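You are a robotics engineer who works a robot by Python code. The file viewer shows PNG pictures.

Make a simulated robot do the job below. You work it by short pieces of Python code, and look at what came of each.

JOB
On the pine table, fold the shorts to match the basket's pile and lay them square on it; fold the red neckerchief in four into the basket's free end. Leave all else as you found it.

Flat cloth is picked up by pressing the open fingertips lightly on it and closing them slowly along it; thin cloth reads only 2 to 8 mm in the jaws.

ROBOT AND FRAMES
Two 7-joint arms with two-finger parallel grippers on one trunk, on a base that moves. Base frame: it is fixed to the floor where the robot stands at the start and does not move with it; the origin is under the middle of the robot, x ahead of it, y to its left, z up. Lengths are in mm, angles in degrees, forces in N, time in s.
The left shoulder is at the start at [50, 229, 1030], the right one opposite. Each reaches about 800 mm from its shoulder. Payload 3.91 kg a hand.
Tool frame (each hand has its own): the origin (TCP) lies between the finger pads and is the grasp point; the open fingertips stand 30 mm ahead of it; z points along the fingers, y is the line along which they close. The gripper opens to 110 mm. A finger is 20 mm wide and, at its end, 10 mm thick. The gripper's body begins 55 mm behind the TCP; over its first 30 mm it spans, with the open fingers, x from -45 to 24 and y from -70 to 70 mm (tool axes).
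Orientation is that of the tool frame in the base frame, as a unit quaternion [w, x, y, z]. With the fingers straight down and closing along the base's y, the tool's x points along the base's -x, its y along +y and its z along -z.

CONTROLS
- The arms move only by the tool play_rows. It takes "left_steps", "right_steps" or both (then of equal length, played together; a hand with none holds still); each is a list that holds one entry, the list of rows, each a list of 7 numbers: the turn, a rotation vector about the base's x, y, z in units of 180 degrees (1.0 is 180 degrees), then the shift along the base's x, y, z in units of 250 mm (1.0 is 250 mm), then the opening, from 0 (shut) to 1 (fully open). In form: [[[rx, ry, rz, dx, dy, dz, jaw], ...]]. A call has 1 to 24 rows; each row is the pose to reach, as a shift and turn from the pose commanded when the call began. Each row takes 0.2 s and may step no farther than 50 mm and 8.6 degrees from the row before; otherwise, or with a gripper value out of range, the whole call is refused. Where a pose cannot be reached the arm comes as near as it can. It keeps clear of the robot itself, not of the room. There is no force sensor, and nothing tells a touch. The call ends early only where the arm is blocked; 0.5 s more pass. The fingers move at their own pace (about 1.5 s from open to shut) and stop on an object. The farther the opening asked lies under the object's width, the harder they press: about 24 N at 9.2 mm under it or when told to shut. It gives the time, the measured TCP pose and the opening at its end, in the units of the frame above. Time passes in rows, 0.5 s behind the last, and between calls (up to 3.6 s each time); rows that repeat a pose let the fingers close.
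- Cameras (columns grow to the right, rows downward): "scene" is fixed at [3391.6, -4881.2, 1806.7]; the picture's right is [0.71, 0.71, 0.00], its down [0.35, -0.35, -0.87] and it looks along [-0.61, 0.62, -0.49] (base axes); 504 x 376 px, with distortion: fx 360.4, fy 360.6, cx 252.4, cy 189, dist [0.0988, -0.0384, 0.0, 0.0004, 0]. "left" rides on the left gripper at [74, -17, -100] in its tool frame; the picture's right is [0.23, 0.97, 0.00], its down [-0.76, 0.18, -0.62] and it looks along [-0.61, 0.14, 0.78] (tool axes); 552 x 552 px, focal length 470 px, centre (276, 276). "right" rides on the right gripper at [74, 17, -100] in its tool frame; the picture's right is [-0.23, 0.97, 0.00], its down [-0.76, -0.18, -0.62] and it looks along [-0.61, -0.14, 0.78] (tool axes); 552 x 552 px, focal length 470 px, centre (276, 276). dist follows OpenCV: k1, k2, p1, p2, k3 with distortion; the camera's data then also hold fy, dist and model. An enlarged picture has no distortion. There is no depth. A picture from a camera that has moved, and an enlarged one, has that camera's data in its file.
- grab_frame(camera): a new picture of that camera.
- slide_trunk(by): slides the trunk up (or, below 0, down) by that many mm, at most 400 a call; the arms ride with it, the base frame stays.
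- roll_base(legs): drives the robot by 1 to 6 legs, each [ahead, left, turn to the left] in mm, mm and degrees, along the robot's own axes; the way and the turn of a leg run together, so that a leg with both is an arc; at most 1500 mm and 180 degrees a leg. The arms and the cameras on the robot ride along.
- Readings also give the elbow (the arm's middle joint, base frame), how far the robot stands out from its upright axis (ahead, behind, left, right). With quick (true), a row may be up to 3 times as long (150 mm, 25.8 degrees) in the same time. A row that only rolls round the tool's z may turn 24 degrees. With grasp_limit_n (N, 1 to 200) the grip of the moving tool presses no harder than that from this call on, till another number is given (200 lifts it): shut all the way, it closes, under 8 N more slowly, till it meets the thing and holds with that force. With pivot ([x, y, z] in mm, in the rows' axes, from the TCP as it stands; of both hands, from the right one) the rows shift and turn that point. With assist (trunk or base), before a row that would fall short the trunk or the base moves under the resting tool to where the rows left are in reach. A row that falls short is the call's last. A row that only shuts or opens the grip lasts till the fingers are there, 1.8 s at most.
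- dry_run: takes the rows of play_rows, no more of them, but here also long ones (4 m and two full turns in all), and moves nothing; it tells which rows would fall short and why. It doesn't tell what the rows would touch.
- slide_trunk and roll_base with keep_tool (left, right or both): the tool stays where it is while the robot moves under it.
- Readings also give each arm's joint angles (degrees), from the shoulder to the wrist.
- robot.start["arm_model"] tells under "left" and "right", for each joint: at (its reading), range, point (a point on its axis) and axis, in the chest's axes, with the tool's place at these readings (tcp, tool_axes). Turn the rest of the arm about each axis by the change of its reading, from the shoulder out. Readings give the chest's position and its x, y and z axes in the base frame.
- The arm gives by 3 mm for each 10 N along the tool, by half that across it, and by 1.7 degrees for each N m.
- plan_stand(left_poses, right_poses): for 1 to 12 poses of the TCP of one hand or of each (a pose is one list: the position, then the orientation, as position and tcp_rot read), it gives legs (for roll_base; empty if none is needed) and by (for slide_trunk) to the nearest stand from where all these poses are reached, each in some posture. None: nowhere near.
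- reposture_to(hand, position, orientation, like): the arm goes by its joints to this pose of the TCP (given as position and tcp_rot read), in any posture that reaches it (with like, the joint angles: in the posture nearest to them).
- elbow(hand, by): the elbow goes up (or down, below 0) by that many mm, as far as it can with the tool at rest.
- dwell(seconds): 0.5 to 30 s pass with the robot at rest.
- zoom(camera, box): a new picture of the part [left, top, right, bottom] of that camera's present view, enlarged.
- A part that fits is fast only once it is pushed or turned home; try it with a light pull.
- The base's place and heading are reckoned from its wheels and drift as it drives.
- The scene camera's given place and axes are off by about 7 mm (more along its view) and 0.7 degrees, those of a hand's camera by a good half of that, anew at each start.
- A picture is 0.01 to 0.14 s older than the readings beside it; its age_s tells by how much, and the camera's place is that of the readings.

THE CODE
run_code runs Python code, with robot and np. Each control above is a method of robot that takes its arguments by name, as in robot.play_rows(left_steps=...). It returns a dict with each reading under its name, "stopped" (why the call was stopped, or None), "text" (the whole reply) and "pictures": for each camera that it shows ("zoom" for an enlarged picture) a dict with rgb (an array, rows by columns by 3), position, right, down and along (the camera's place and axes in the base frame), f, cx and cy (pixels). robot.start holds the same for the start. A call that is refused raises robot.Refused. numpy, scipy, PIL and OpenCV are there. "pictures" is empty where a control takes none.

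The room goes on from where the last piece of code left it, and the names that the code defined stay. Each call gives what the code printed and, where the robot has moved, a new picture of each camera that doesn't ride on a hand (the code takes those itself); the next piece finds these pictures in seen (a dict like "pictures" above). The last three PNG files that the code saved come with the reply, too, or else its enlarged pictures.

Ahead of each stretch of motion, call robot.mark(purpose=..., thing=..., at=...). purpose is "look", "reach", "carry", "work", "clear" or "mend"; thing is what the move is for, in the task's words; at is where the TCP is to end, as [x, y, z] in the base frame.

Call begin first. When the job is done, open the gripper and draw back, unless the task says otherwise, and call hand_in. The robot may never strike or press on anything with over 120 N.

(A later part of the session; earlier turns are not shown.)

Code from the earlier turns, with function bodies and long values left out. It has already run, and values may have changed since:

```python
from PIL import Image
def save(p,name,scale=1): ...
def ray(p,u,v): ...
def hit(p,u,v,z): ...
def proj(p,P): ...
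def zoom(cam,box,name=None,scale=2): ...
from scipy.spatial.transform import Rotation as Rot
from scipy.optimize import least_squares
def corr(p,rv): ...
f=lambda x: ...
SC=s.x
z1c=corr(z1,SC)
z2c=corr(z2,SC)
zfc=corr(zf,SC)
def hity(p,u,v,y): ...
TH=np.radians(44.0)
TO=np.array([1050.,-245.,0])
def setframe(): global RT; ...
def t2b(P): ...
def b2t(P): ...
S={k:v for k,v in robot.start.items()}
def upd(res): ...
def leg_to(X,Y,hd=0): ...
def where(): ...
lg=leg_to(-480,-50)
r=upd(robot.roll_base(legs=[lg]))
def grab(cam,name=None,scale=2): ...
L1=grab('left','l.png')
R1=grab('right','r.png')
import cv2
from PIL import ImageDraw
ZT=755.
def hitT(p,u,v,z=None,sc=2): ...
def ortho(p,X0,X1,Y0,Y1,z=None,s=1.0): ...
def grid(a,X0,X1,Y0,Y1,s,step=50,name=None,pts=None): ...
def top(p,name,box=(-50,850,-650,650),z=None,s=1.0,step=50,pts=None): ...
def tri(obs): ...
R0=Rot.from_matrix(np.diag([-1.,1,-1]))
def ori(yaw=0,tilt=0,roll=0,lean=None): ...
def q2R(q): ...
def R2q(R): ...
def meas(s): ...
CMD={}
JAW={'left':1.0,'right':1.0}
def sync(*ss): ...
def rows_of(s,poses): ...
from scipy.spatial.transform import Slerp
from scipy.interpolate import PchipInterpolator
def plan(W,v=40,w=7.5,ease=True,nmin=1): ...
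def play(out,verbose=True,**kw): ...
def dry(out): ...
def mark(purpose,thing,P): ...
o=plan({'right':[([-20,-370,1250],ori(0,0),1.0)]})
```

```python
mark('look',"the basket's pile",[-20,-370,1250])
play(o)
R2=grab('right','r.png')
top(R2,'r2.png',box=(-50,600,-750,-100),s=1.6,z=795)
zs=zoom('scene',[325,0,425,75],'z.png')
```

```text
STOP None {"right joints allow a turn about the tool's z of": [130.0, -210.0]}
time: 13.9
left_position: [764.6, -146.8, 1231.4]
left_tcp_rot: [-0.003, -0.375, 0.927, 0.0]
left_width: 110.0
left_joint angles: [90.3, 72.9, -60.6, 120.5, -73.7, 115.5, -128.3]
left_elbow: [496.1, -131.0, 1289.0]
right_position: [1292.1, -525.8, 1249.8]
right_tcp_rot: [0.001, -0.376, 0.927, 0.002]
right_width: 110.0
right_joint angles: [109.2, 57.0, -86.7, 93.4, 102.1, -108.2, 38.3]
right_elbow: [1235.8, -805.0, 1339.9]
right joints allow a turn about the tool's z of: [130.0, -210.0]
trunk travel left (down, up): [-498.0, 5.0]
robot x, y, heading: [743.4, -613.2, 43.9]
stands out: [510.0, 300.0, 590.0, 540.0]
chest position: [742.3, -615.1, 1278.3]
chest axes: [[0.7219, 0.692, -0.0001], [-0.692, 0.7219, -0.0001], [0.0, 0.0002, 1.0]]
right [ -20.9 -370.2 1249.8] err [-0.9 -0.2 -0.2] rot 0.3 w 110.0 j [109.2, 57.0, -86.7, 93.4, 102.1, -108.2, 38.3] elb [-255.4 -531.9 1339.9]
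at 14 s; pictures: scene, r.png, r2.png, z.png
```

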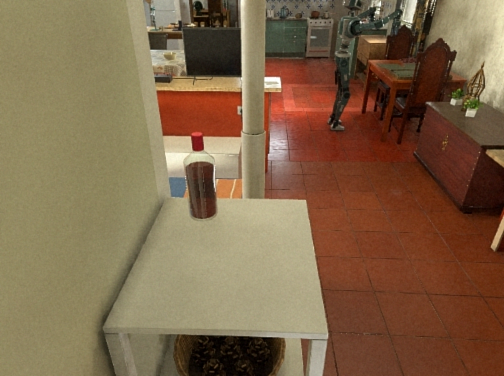

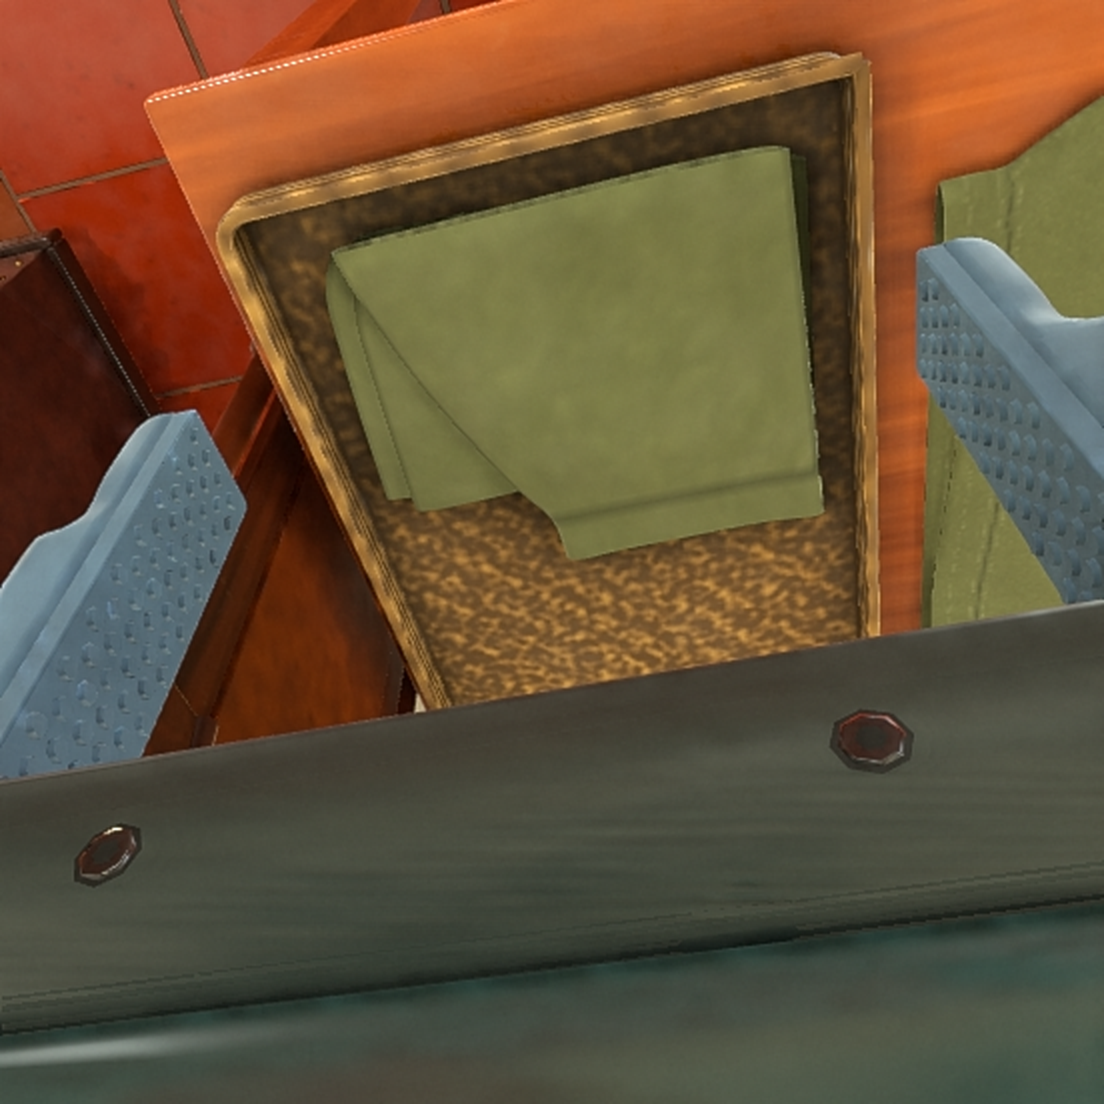

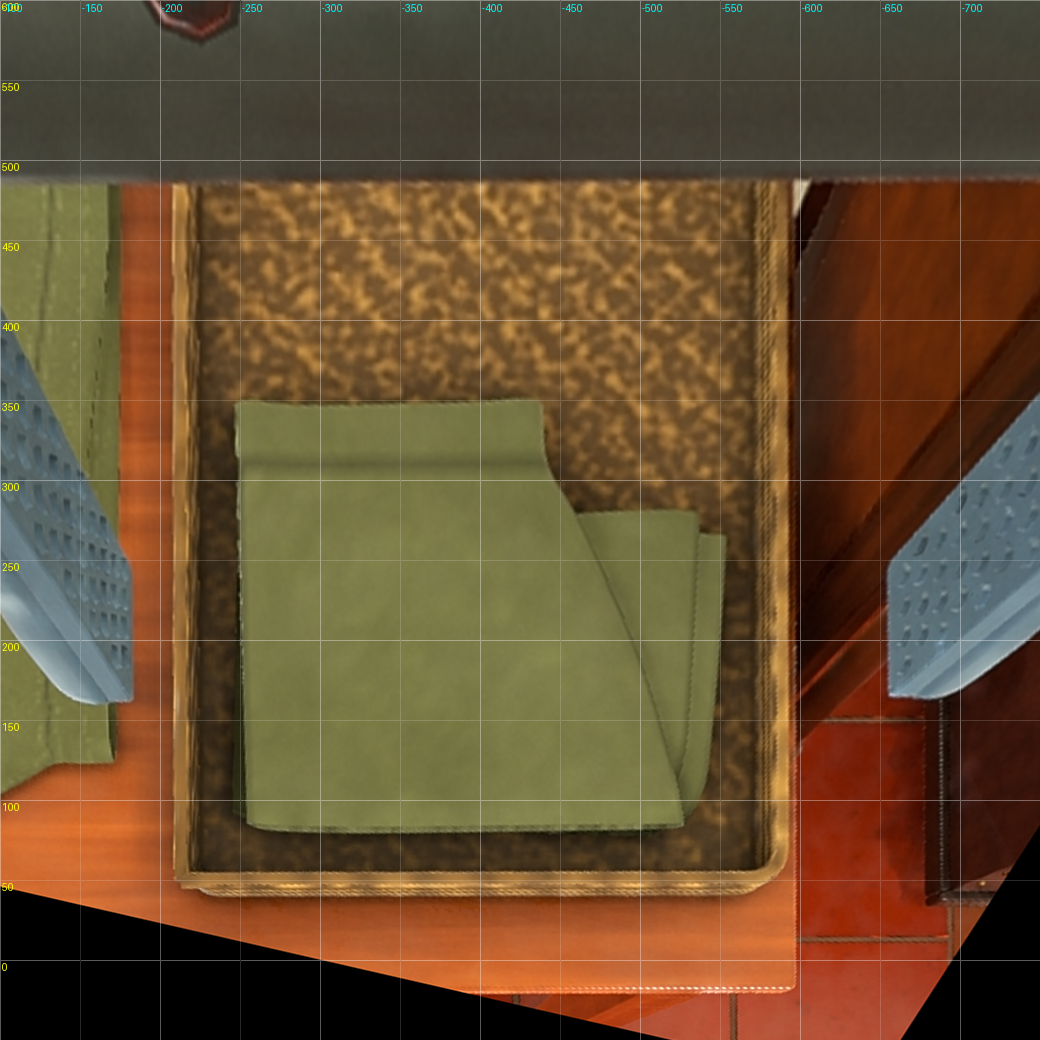

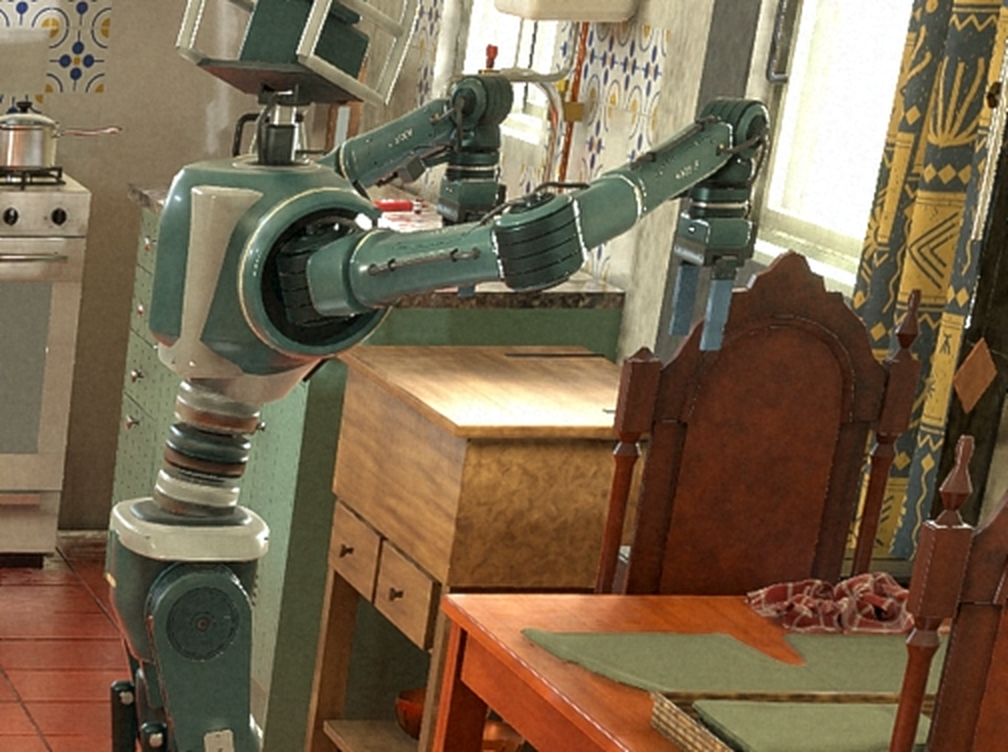

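```python
def play(out,verbose=True,**kw):
    hs=list(out); N=len(out[hs[0]]); k=0; nch=int(np.ceil(N/24)); sz=int(np.ceil(N/nch))
    while k<N:
        ch={s:out[s][k:k+sz] for s in hs}
        res=upd(robot.play_rows(**{s+'_steps':[rows_of(s,ch[s])] for s in hs},**kw))
        for s in hs: CMD[s]=(np.array(ch[s][-1][0]),ch[s][-1][1]); JAW[s]=ch[s][-1][2]
        extra={a:b for a,b in res.items() if a not in robot.start and a not in('text','pictures') and 'joints allow' not in a}
        bad=any(np.linalg.norm(meas(s)[0]-CMD[s][0])>15 for s in hs)
        if extra: print('EXTRA',extra)
        if res['stopped'] or bad:
            print('STOP',res['stopped']); print(res['text']); res['bad']=True; break
        k+=sz
    if verbose:
        for s in hs:
            P,R=meas(s); print(s,P,'err',P-CMD[s][0],'rot',round(np.degrees((R*CMD[s][1].inv()).magnitude()),1),'w',S[s+'_width'],'j',S[s+'_joint angles'],'elb',b2t(S[s+'_elbow']))
    return res
for n,a,b in [('pile waist L',(457,553),(823,513)),('pile waist R',(226,598),(572,560)),('pile near L',(316,226),(787,148)),('pile low near L',(349,237),(805,158)),('shorts waist near',(490,252),(938,183)),('shorts band',(553,233),(1010,163)),('rim inner',(354,160),(850,76))]:
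    print(n,tri([(R1,*a),(R2,*b)]))
pz=zoom('right',[140,50,440,300],'z.png')
zp=zoom('scene',[385,60,425,90],'z2.png')
```

```text
pile waist L (array([ 356.4, -245.5,  785.3]), [0.1, 0.1])
pile waist R (array([ 353. , -436.5,  792.4]), [0.4, 0.4])
pile near L (array([  87.9, -254.7,  791. ]), [1.4, 1.4])
pile low near L (array([ 102.2, -242. ,  775.5]), [2.6, 2.6])
shorts waist near (array([ 138. , -160.8,  761.7]), [0.8, 0.8])
shorts band (array([ 135.6, -118.3,  761. ]), [0.5, 0.5])
rim inner (array([  57.2, -218.8,  791.6]), [0.9, 0.9])
at 14 s; pictures: z.png, z2.png
```

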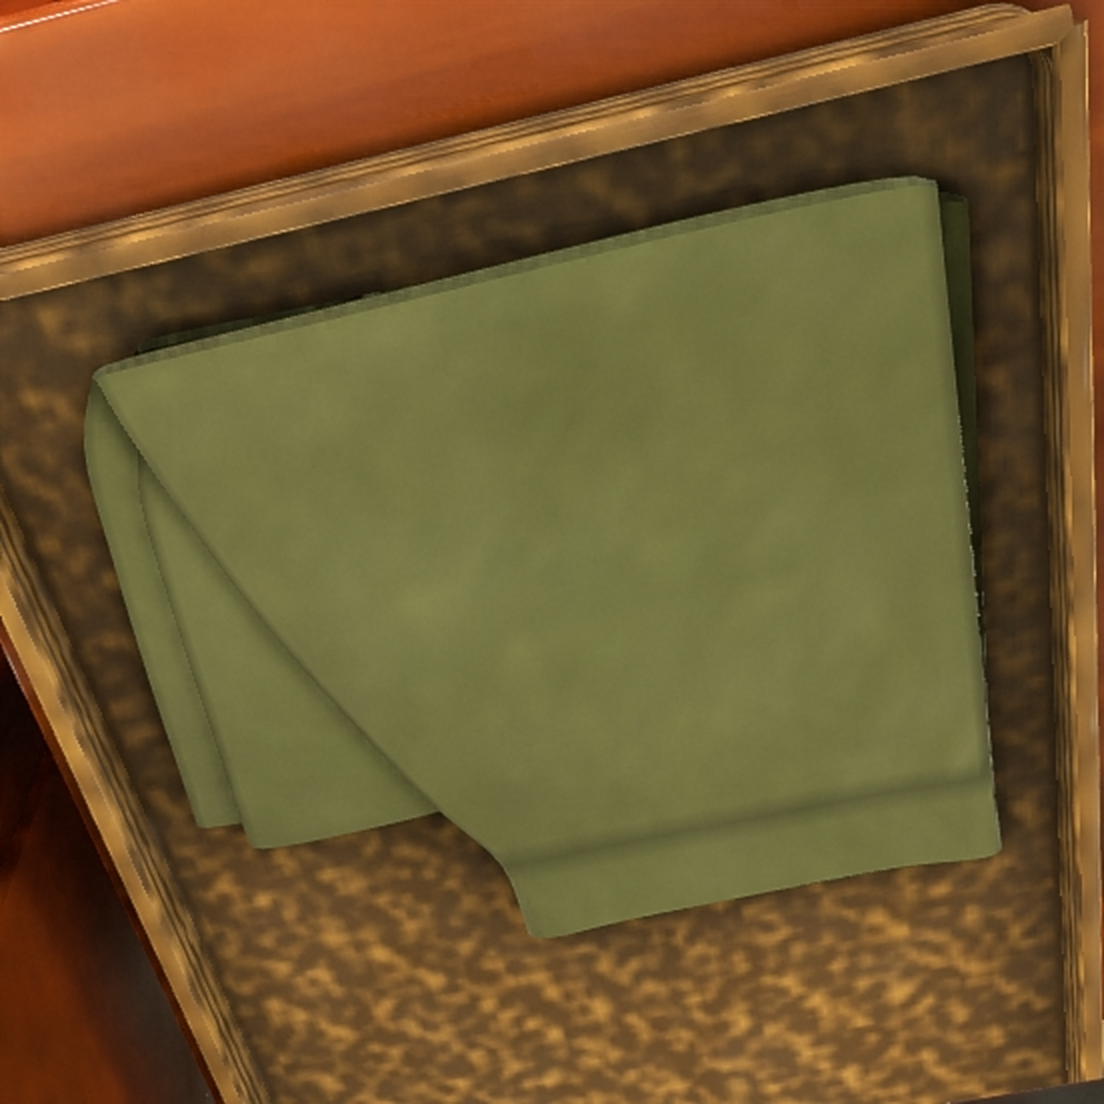

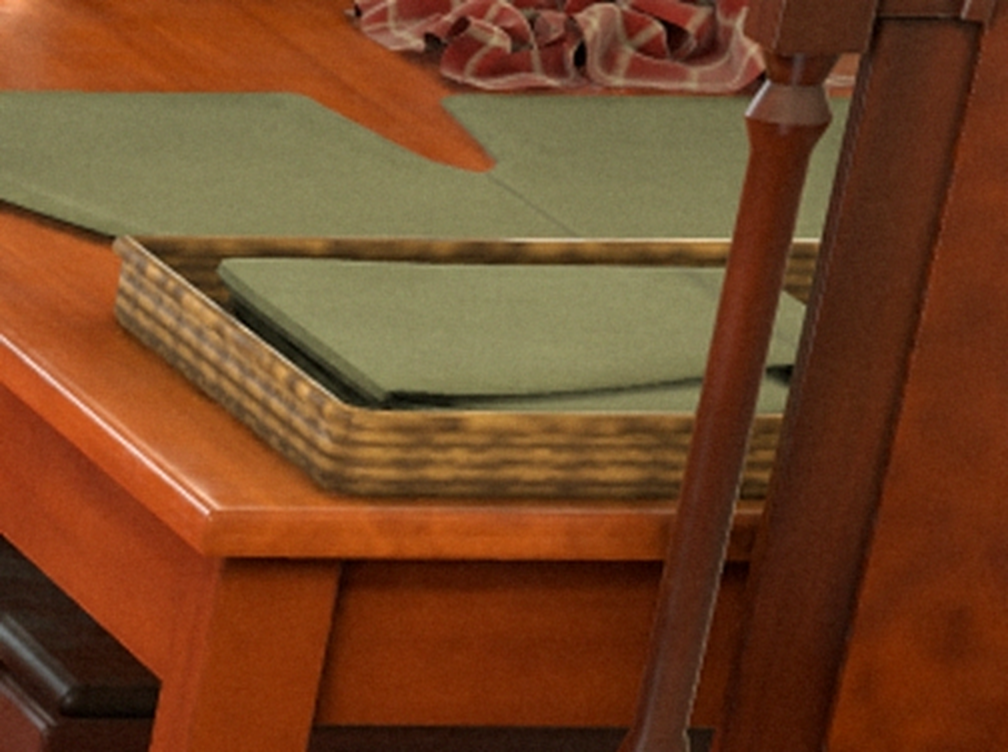

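```python
ZT=758.
def hitY(p,u,v,Y,sc=2):
    o,d=ray(p,u/sc,v/sc); o=b2t(o); d=RT.T@d; return o+d*(Y-o[1])/d[1]
zs2=corr(zoom('scene',[315,40,440,145],'z.png'),SC)
im=Image.open('z.png'); d=ImageDraw.Draw(im)
def projT(p,P,sc=2): return tuple(proj(p,t2b(P))*sc)
for Y,c in((-200,(0,255,255)),):
    for X in range(-700,301,100):
        d.line([projT(zs2,(X,Y,0)),projT(zs2,(X,Y,1000))],fill=c); d.text(projT(zs2,(X,Y,0)),str(X),fill=c)
    for Z in range(0,1001,100):
        d.line([projT(zs2,(-700,Y,Z)),projT(zs2,(300,Y,Z))],fill=c); d.text(projT(zs2,(-700,Y,Z)),str(Z),fill=c)
d.line([projT(zs2,(-10,-610,758)),projT(zs2,(0,617,758))],fill=(255,255,0))
im.save('z.png')
zsc=corr(zs,SC)
for n,(u,v,Y) in dict(ringfront=(268,535,-100),thighfront=(254,640,-220),chestlow=(300,385,-100),chestfront=(388,320,-120),hip=(203,622,-240)).items(): print(n,hitY(zsc,u,v,Y)-[-476,0,0])
print('chair R top',hitY(z2c,638,168,-720),'post',hitY(z2c,532,195,-720),hitY(z2c,718,240,-720),'low',hitY(z2c,480,480,-670))
print('chair L top',hitY(z2c,437,90,720),'post',hitY(z2c,350,145,720),hitY(z2c,505,115,720))
print('seat',hitY(z2c,300,415,560),hitY(z2c,345,450,250))
```

```text
ringfront [  58.7 -100.   964.5]
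thighfront [  29.  -220.   862.4]
chestlow [  76.3 -100.  1138.7]
chestfront [ 167.8 -120.  1213.9]
hip [ -40.1 -240.   888. ]
chair R top [ 347.4 -720.  1212.3] post [ 163.5 -720.  1166.7] [ 525.8 -720.  1084.7] low [ 195.1 -670.   621.2]
chair L top [ 459.8  720.  1192.2] post [ 270.9  720.  1069. ] [ 635.7  720.  1134.4]
seat [203.5 560.  449.9] [227.5 250.  441.6]
at 14 s; pictures: z.png
```

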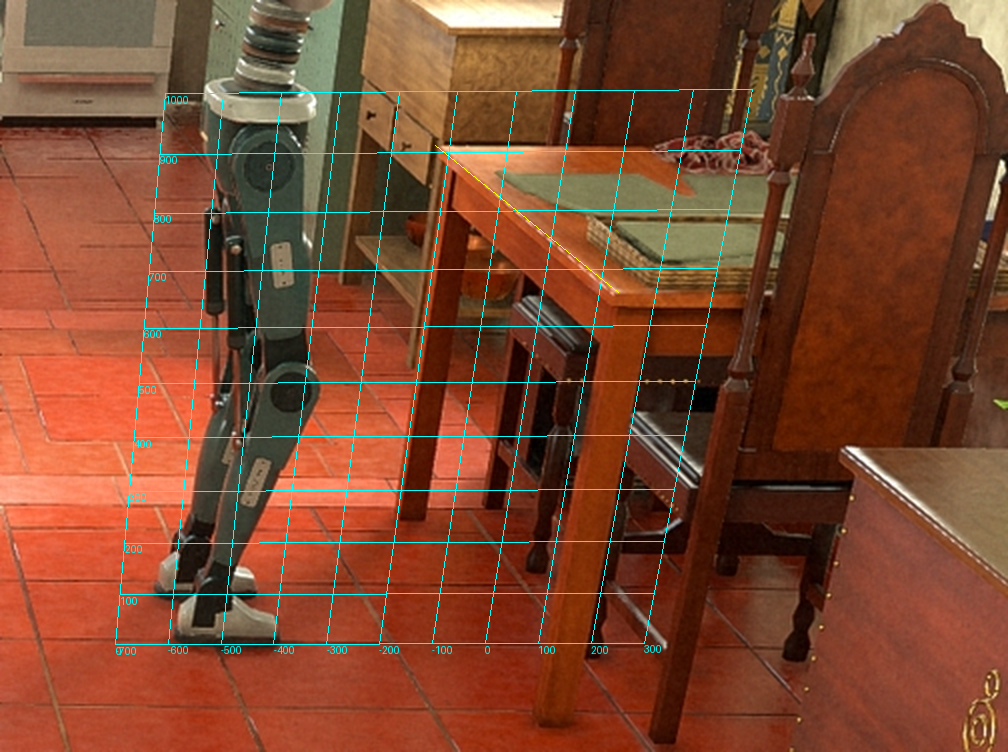

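```python
for (u,v) in [(446,80),(447,100),(488,182),(510,210),(530,245),(552,300),(590,340),(627,375)]:
    print((u,v),[hity(zfc,u/2,v/2,y) for y in (100,140)])
print('right leg')
for (u,v) in [(360,212),(385,240),(405,290),(420,340),(455,378),(492,415)]:
    print((u,v),[hity(zfc,u/2,v/2,y) for y in (-100,-60)])
print('apron',hitY(z1c,487,613,-590),hitY(z1c,418,512,-612),hitY(z1c,140,355,530))
```

```text
(446, 80) [array([-38.1, 100. , 755.4]), array([-65.6, 140. , 746.9])]
(447, 100) [array([-34.1, 100. , 732.2]), array([-61.6, 140. , 723.6])]
(488, 182) [array([ 36.7, 100. , 643.6]), array([  9.7, 140. , 634.2])]
(510, 210) [array([ 72.5, 100. , 614.9]), array([ 45.9, 140. , 605.3])]
(530, 245) [array([106.3, 100. , 577.6]), array([ 79.9, 140. , 567.8])]
(552, 300) [array([145.8, 100. , 517.1]), array([119.7, 140. , 506.8])]
(590, 340) [array([206.1, 100. , 477.9]), array([180.5, 140. , 467.3])]
(627, 375) [array([263.8, 100. , 444.7]), array([238.7, 140. , 433.7])]
right leg
(360, 212) [array([  -9.2, -100. ,  631.3]), array([-37.6, -60. , 621.5])]
(385, 240) [array([  30.8, -100. ,  603.8]), array([  2.6, -60. , 593.7])]
(405, 290) [array([  65.9, -100. ,  549.6]), array([ 38.1, -60. , 539.1])]
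(420, 340) [array([  93.8, -100. ,  494.2]), array([ 66.2, -60. , 483.2])]
(455, 378) [array([ 149.3, -100. ,  457.4]), array([122.2, -60. , 446.1])]
(492, 415) [array([ 207.2, -100. ,  422.5]), array([180.5, -60. , 410.9])]
apron [  69.3 -590.   651.1] [ -19.5 -612.   750.7] [ 29.1 530.  654. ]
at 14 s; pictures: none, as the robot has not moved
```

```python
mark('reach','shorts',[140,395,1231])
lg=leg_to(-200,75); print(lg)
r=upd(robot.roll_base(legs=[lg])); print(r['stopped'],r.get('cut short')); sync()
where()
L3=grab('left','l.png'); R3=grab('right','r.png')
a=ortho(L3,-50,850,-650,650); b=ortho(R3,-50,850,-650,650)
a[:,560:]=b[:,560:]
grid(a,-50,850,-650,650,1,name='t.png')
```

```text
[276.2120021261629, 127.11976302245385, 0.10000000000000142]
None None
base T [-208.1   70.8    0. ] hd -0.3 chest z 1278.3 stands [510.0, 300.0, 590.0, 540.0] t 16.3
left [ 135.6  394.3 1231. ] w 110.0 j [90.3, 72.8, -60.6, 120.5, -73.7, 115.5, -128.3] elb [ -47.   592.  1288.9]
right [ 252.8 -244.4 1250.3] w 110.0 j [109.3, 56.9, -86.8, 93.2, 102.1, -108.4, 38.3] elb [  18.4 -405.6 1340.9]
at 16 s; pictures: scene, l.png, r.png, t.png
```

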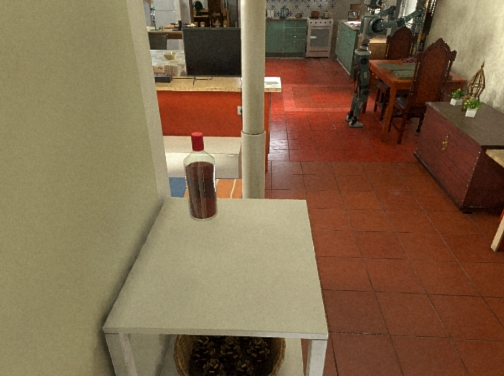

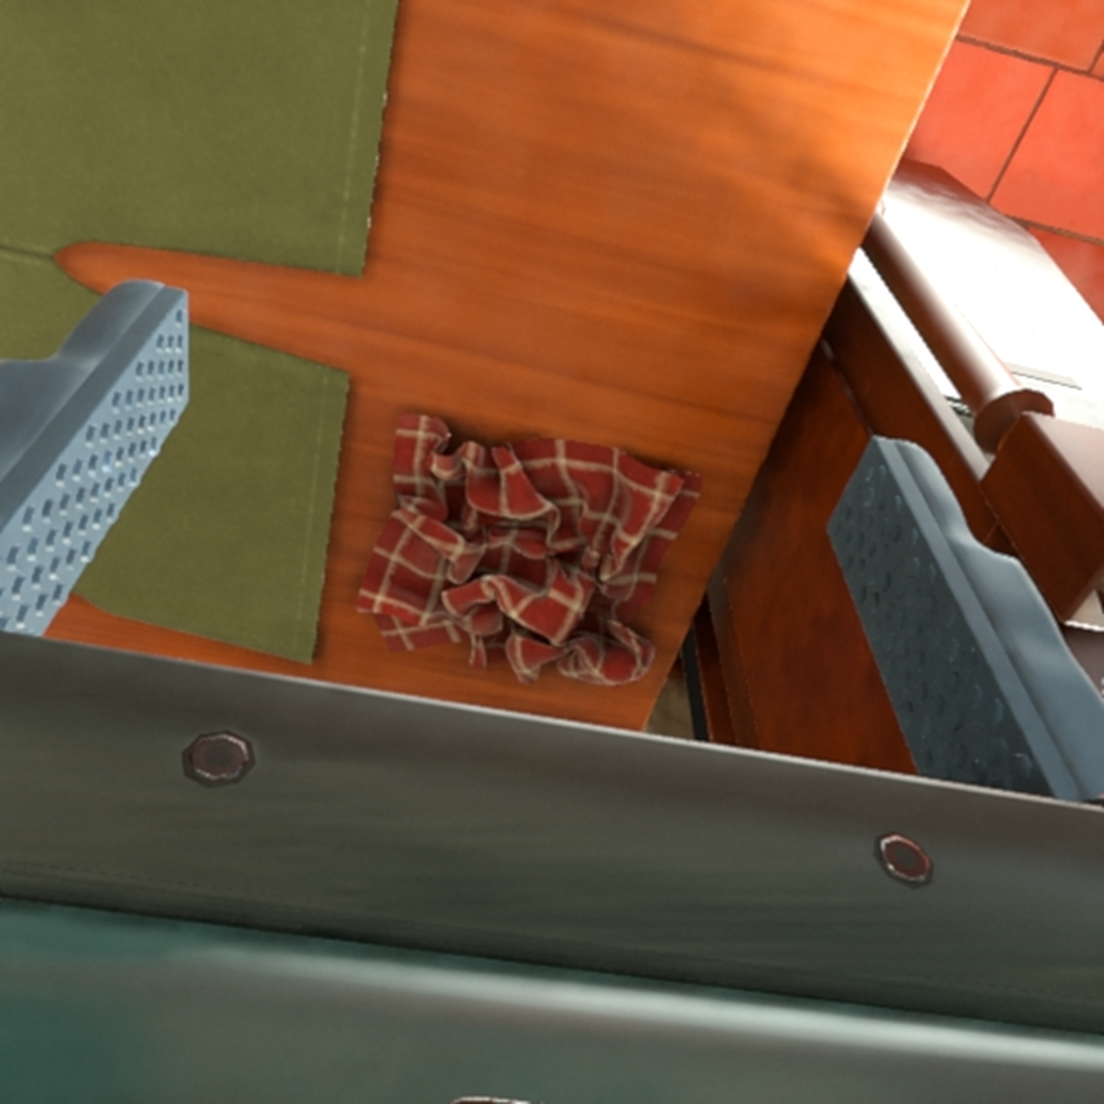

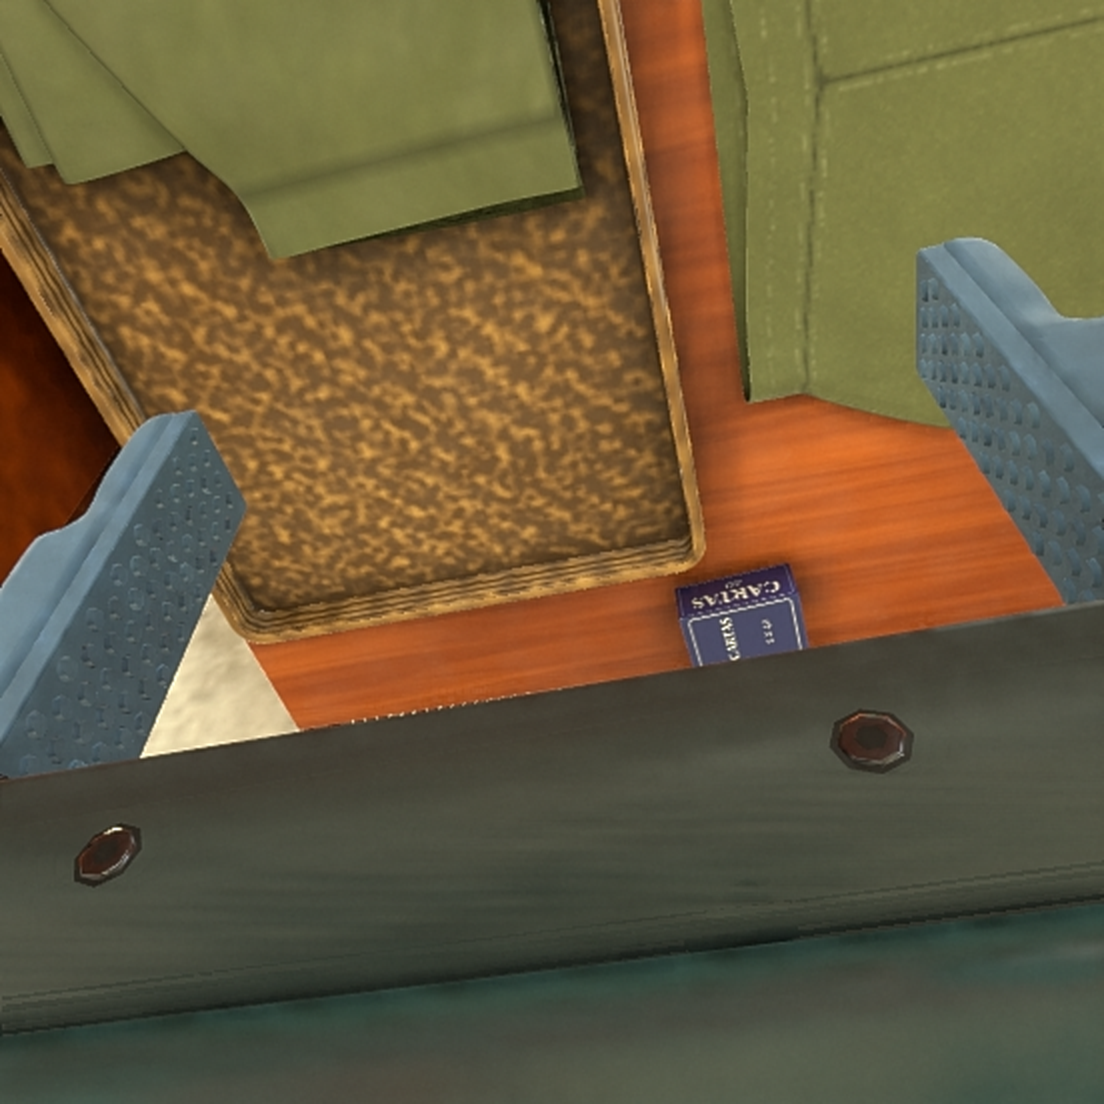

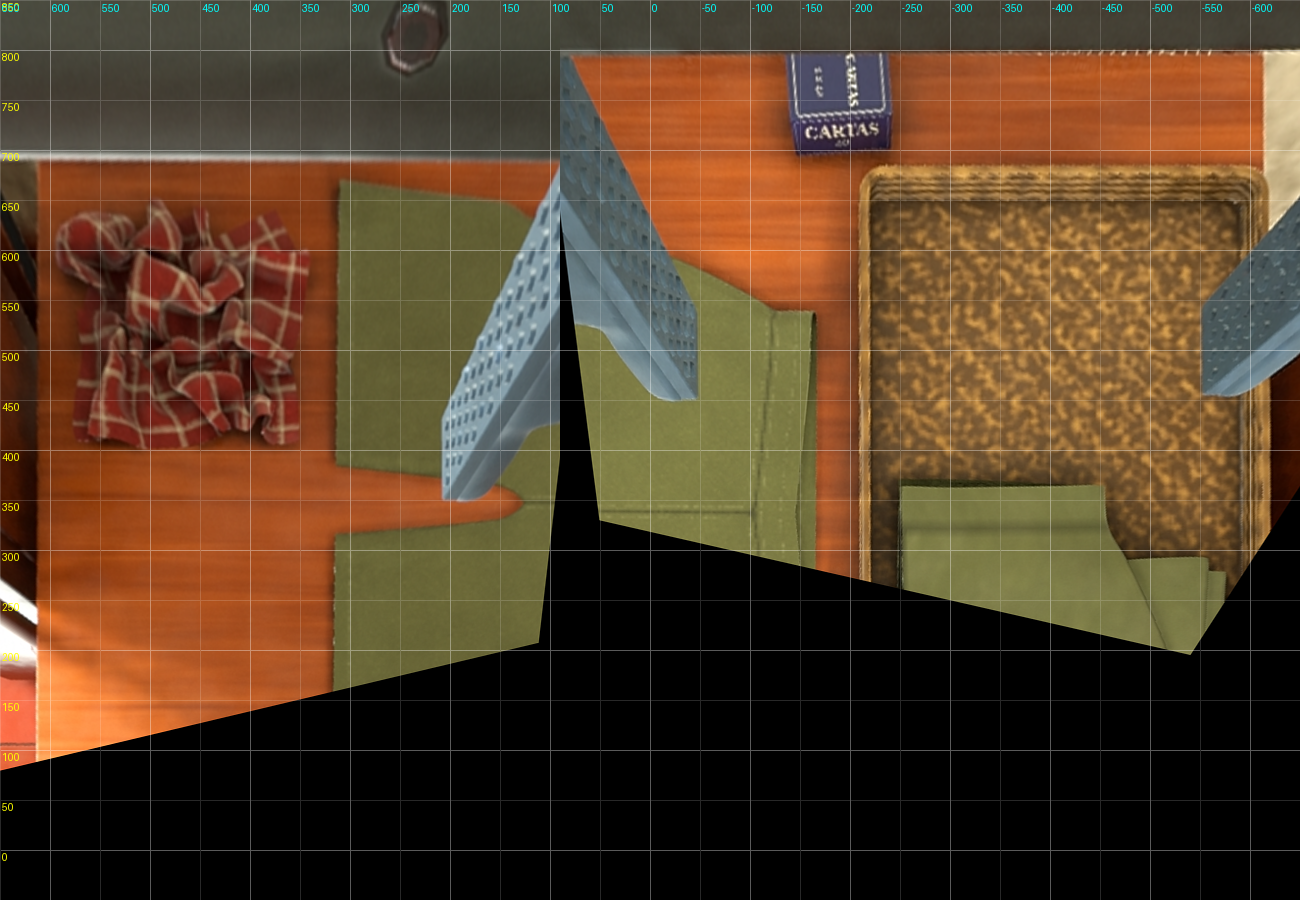

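```python
def tip(P,R):
    """TCP such that the lowest fingertip edge's middle is at P"""
    M=R.as_matrix(); x=M[:,0]; z=M[:,2]
    k=np.clip(-x[2]/0.1,-1,1)
    return np.array(P,float)-30*z-10*k*x
def tipof(s):
    P,R=meas(s); return P+(P-tip(P,R))
mark('reach','shorts',[650,285,830])
r=upd(robot.slide_trunk(by=-248)); print(r['stopped'])
lg=leg_to(-90,72); print(lg)
r=upd(robot.roll_base(legs=[lg])); print(r['stopped'],r.get('cut short')); sync()
where()
zoom('scene',[335,15,445,135],'z.png')
RL=ori(0,35); RR=ori(0,25)
o=plan({'left':[(tip([640,285,815],RL),RL,0.42),(tip([655,285,757],RL),RL,0.42)],'right':[(tip([515,-135,815],RR),RR,0.42),(tip([525,-135,757],RR),RR,0.42)]})
dry(o)
```

```text
None
[117.81344838634735, 1.324759559473232, 0.29999999999999716]
stopped in leg 1: the robot was blocked; the commanded pose is now the measured one None
base T [-144.5   75.4    0. ] hd 0.3 chest z 1030.7 stands [510.0, 300.0, 590.0, 540.0] t 24.9
left [197.4 395.6 983.3] w 110.0 j [89.8, 72.8, -60.1, 120.6, -73.8, 115.6, -128.2] elb [  15.2  592.8 1040.1]
right [ 316.2 -242.9 1002. ] w 110.0 j [109.2, 56.9, -86.7, 93.3, 102.1, -108.4, 38.3] elb [  82.8 -405.3 1093. ]
18 rows; left hand would fall short: row 16, 17, 18 (row 16: joint 7 at its end (1 is at the shoulder); short by 23.0 mm and 1.0 degrees; no clear posture reaches the last pose from here; it does with the base 100.0 mm ahead and 0.0 to the left; with assist the robot looks for a place from which the rows are in reach)
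at 25 s; pictures: scene, z.png
```

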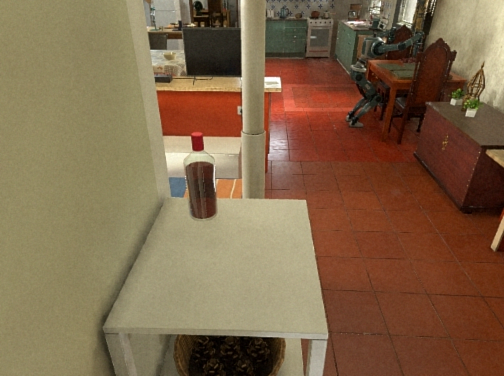

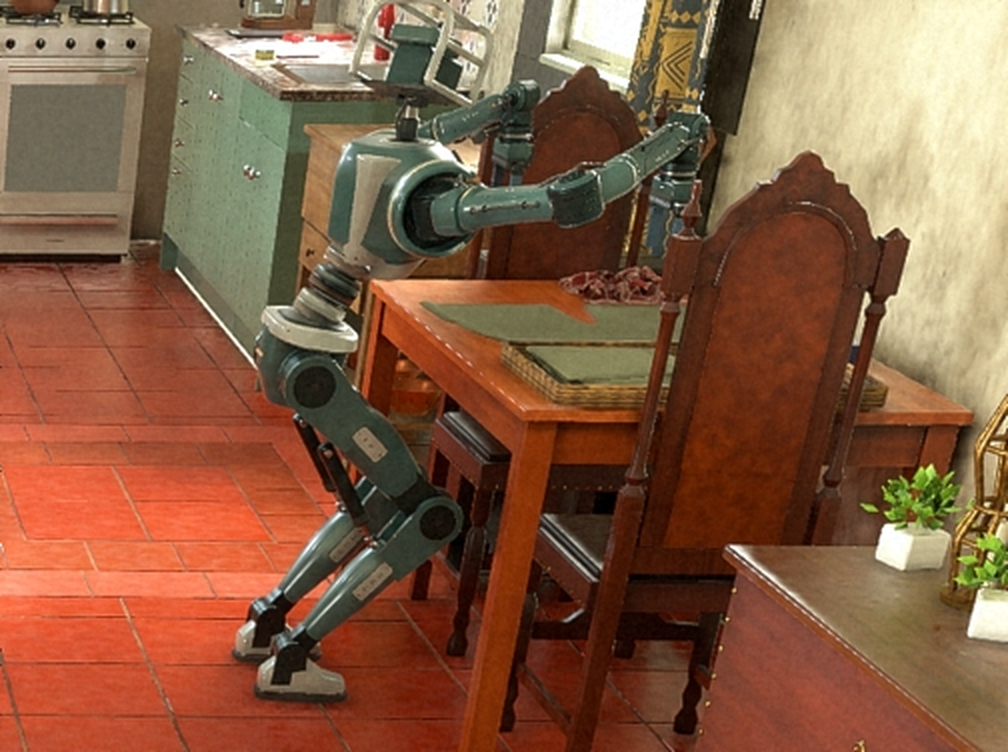

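```python
AM=robot.start['arm_model']
def fk(s,q):
    m=AM[s]; R=np.eye(3); t=np.zeros(3); pts=[]; axs=[]
    for i in range(7):
        a=np.array(m['axis'][i]); a=a/np.linalg.norm(a); p=np.array(m['point'][i])
        pts.append(R@p+t); axs.append(R@a)
        Ri=Rot.from_rotvec(a*np.radians(q[i]-m['at'][i])).as_matrix()
        t=R@(p-Ri@p)+t; R=R@Ri
    return R@np.array(m['tcp'])+t,R@np.array(m['tool_axes']).T,pts,axs
def ik(s,P,R,base,q0,wq=0.02):
    """base=(X,Y,hd,chestz) in table frame"""
    Rb=Rot.from_euler('z',base[2],degrees=True).as_matrix(); o=np.array([base[0],base[1],base[3]])
    Pc=Rb.T@(np.array(P)-o); Rc=Rb.T@R.as_matrix(); rg=np.array(AM[s]['range']); q0=np.clip(q0,rg[:,0]+.1,rg[:,1]-.1)
    def f(q):
        p,r_,pts,_=fk(s,q); return np.concatenate([p-Pc,Rot.from_matrix(r_@Rc.T).as_rotvec()*300,wq*(q-q0)])
    so=least_squares(f,q0,bounds=(rg[:,0],rg[:,1]),max_nfev=60); e=f(so.x)
    pts=fk(s,so.x)[2]
    return so.x,np.linalg.norm(e[:3]),np.degrees(np.linalg.norm(e[3:6])/300),Rb@pts[3]+o
def curbase():
    x,y,h=S['robot x, y, heading']; b=b2t([x,y,0]); return (b[0],b[1],h-np.degrees(TH),S['chest position'][2])
def chain(s,poses,base,q=None,show=True):
    q=np.array(S[s+'_joint angles']) if q is None else q
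    for P,R,*_ in poses:
        q,ep,er,el=ik(s,P,R,base,q)
        if show: print(s,np.array(P),'q',np.round(q),'err %.1f %.1f'%(ep,er),'elb',el)
    return q
print(fk('left',S['left_joint angles'])[0],RT.T@(np.array(S['left_position'])-S['chest position']))
for t in (45,50,55):
    RL=ori(180,-t); Rm=ori(90,0,lean=(t/2,0))
    RR=ori(0,30)
    o=plan({'left':[([430,330,930],Rm,0.7),(tip([640,285,815],RL),RL,0.42),(tip([655,285,757],RL),RL,0.42)],'right':[([430,-180,910],ori(0,15),0.7),(tip([515,-135,815],RR),RR,0.42),(tip([525,-135,757],RR),RR,0.42)]})
    dry(o)
    chain('left',o['left'][::6]+o['left'][-1:],curbase())
chain('right',o['right'][::6]+o['right'][-1:],curbase())
```

```text
[340.1 322.5 -47.3] [339.9 322.5 -47.4]
28 rows; every row is in reach
left [209.2 392.  981.5] q [  90.   71.  -61.  119.  -75.  114. -125.] err 0.0 0.0 elb [  22.8  591.7 1039.7]
left [322.8 358.8 959.3] q [ 87.  59. -64. 105. -91. 101. -89.] err 0.0 0.0 elb [  79.9  561.  1029.1]
left [427.8 330.6 930.7] q [  84.   45.  -67.   90. -109.   92.  -50.] err 0.0 0.0 elb [ 134.6  512.5 1013.3]
left [528.4 303.  903.4] q [  79.   33.  -63.   70. -120.   75.  -18.] err 0.0 0.0 elb [170.8 458.4 987.2]
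left [615.4 285.4 855.1] q [  76.   17.  -61.   44. -134.   56.   19.] err 0.0 0.0 elb [198.8 380.6 967. ]
left [640.9 285.  785.3] q [  77.    1.  -59.    8. -129.   37.    9.] err 1.1 0.1 elb [209.6 295.7 973.7]
28 rows; every row is in reach
left [209.3 392.  981.6] q [  90.   71.  -61.  119.  -75.  114. -125.] err 0.0 0.0 elb [  22.5  591.9 1039.7]
left [323.1 358.8 959.4] q [ 86.  59. -64. 106. -91. 100. -89.] err 0.0 0.0 elb [  76.5  563.3 1028.1]
left [427.7 330.6 930.7] q [  83.   46.  -67.   93. -111.   90.  -49.] err 0.0 0.0 elb [ 130.5  516.7 1010. ]
left [527.  303.1 903.1] q [  77.   34.  -62.   74. -122.   73.  -16.] err 0.0 0.0 elb [164.  466.9 978.1]
left [612.9 285.4 854. ] q [  72.   20.  -58.   51. -140.   53.   22.] err 0.0 0.0 elb [190.2 393.8 947.9]
left [638.4 285.  783.9] q [  71.    9.  -57.   28. -142.   38.   23.] err 0.0 0.0 elb [199.1 340.  939. ]
28 rows; every row is in reach
left [209.3 392.  981.6] q [  90.   71.  -61.  119.  -75.  114. -125.] err 0.0 0.0 elb [  22.1  592.1 1039.7]
left [323.4 358.8 959.6] q [ 86.  60. -64. 107. -92.  98. -89.] err 0.0 0.0 elb [  73.1  565.5 1027.2]
left [427.6 330.6 930.7] q [  82.   47.  -66.   95. -113.   88.  -48.] err 0.0 0.0 elb [ 126.4  520.7 1006.6]
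left [525.7 303.1 902.7] q [  74.   36.  -60.   78. -125.   70.  -15.] err 0.0 0.0 elb [157.2 474.3 969. ]
left [610.6 285.4 852.7] q [  68.   21.  -54.   56. -147.   51.   25.] err 0.0 0.0 elb [181.3 401.7 928.8]
left [636.2 285.  782.4] q [  66.   12.  -54.   36. -151.   36.   29.] err 0.0 0.0 elb [189.3 355.2 917.7]
right [ 322.3 -239.6  997. ] q [ 109.   57.  -87.   93.  101. -107.   38.] err 0.0 0.0 elb [  84.6 -400.7 1091.2]
right [ 380.  -207.9  950.5] q [103.  51. -89.  89.  93. -95.  39.] err 0.0 0.0 elb [ 114.5 -379.3 1078.4]
right [ 429.  -180.6  910.9] q [ 98.  45. -91.  84.  86. -84.  40.] err 0.0 0.0 elb [ 138.9 -357.1 1063.5]
right [ 467.7 -153.2  887.9] q [ 95.  40. -92.  81.  79. -76.  43.] err 0.0 0.0 elb [ 157.7 -335.1 1052.3]
right [ 502.9 -135.4  855.3] q [ 91.  36. -93.  76.  71. -66.  46.] err 0.0 0.0 elb [ 171.2 -316.3 1034.2]
right [ 518.7 -135.   788. ] q [ 84.  32. -95.  70.  67. -58.  46.] err 0.0 0.0 elb [ 178.3 -301.5 1002.6]
at 25 s; pictures: scene
```

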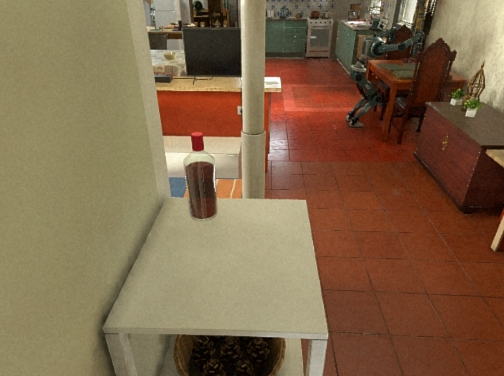

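```python
RL=ori(180,-50); Rm=ori(90,0,lean=(25,0)); RR=ori(0,25)
o=plan({'left':[([430,330,930],Rm,0.7),(tip([645,283,800],RL),RL,0.45)],'right':[([430,-180,910],ori(0,14),0.7),(tip([520,-133,800],RR),RR,0.45)]},w=8)
mark('reach','shorts',tip([655,283,757],RL))
play(o)
L4=grab('left','l.png'); R4=grab('right','r.png')
a=ortho(L4,500,750,180,430,z=761,s=2.4); b=ortho(R4,400,650,-260,-10,z=761,s=2.4)
A=grid(a,500,750,180,430,2.4,25); B=grid(b,400,650,-260,-10,2.4,25)
def side(ims,name):
    W=sum(i.width for i in ims); H=max(i.height for i in ims); c=Image.new('RGB',(W,H)); x=0
    for i in ims: c.paste(i,(x,0)); x+=i.width
    c.save(name)
side([A,B],'t.png')
```

```text
left [628.4 283.3 827.2] err [-0.1  0.3  0.3] rot 0.3 w 49.0 j [71.5, 16.7, -59.5, 43.2, -141.6, 47.2, 28.8] elb [196.6 374.6 944. ]
right [ 517.1 -133.3  831.2] err [ 0.7 -0.3 -0.2] rot 0.2 w 50.0 j [89.0, 30.4, -93.4, 66.9, 74.9, -66.4, 40.6] elb [ 184.8 -295.4 1024.1]
at 31 s; pictures: scene, l.png, r.png, t.png
```

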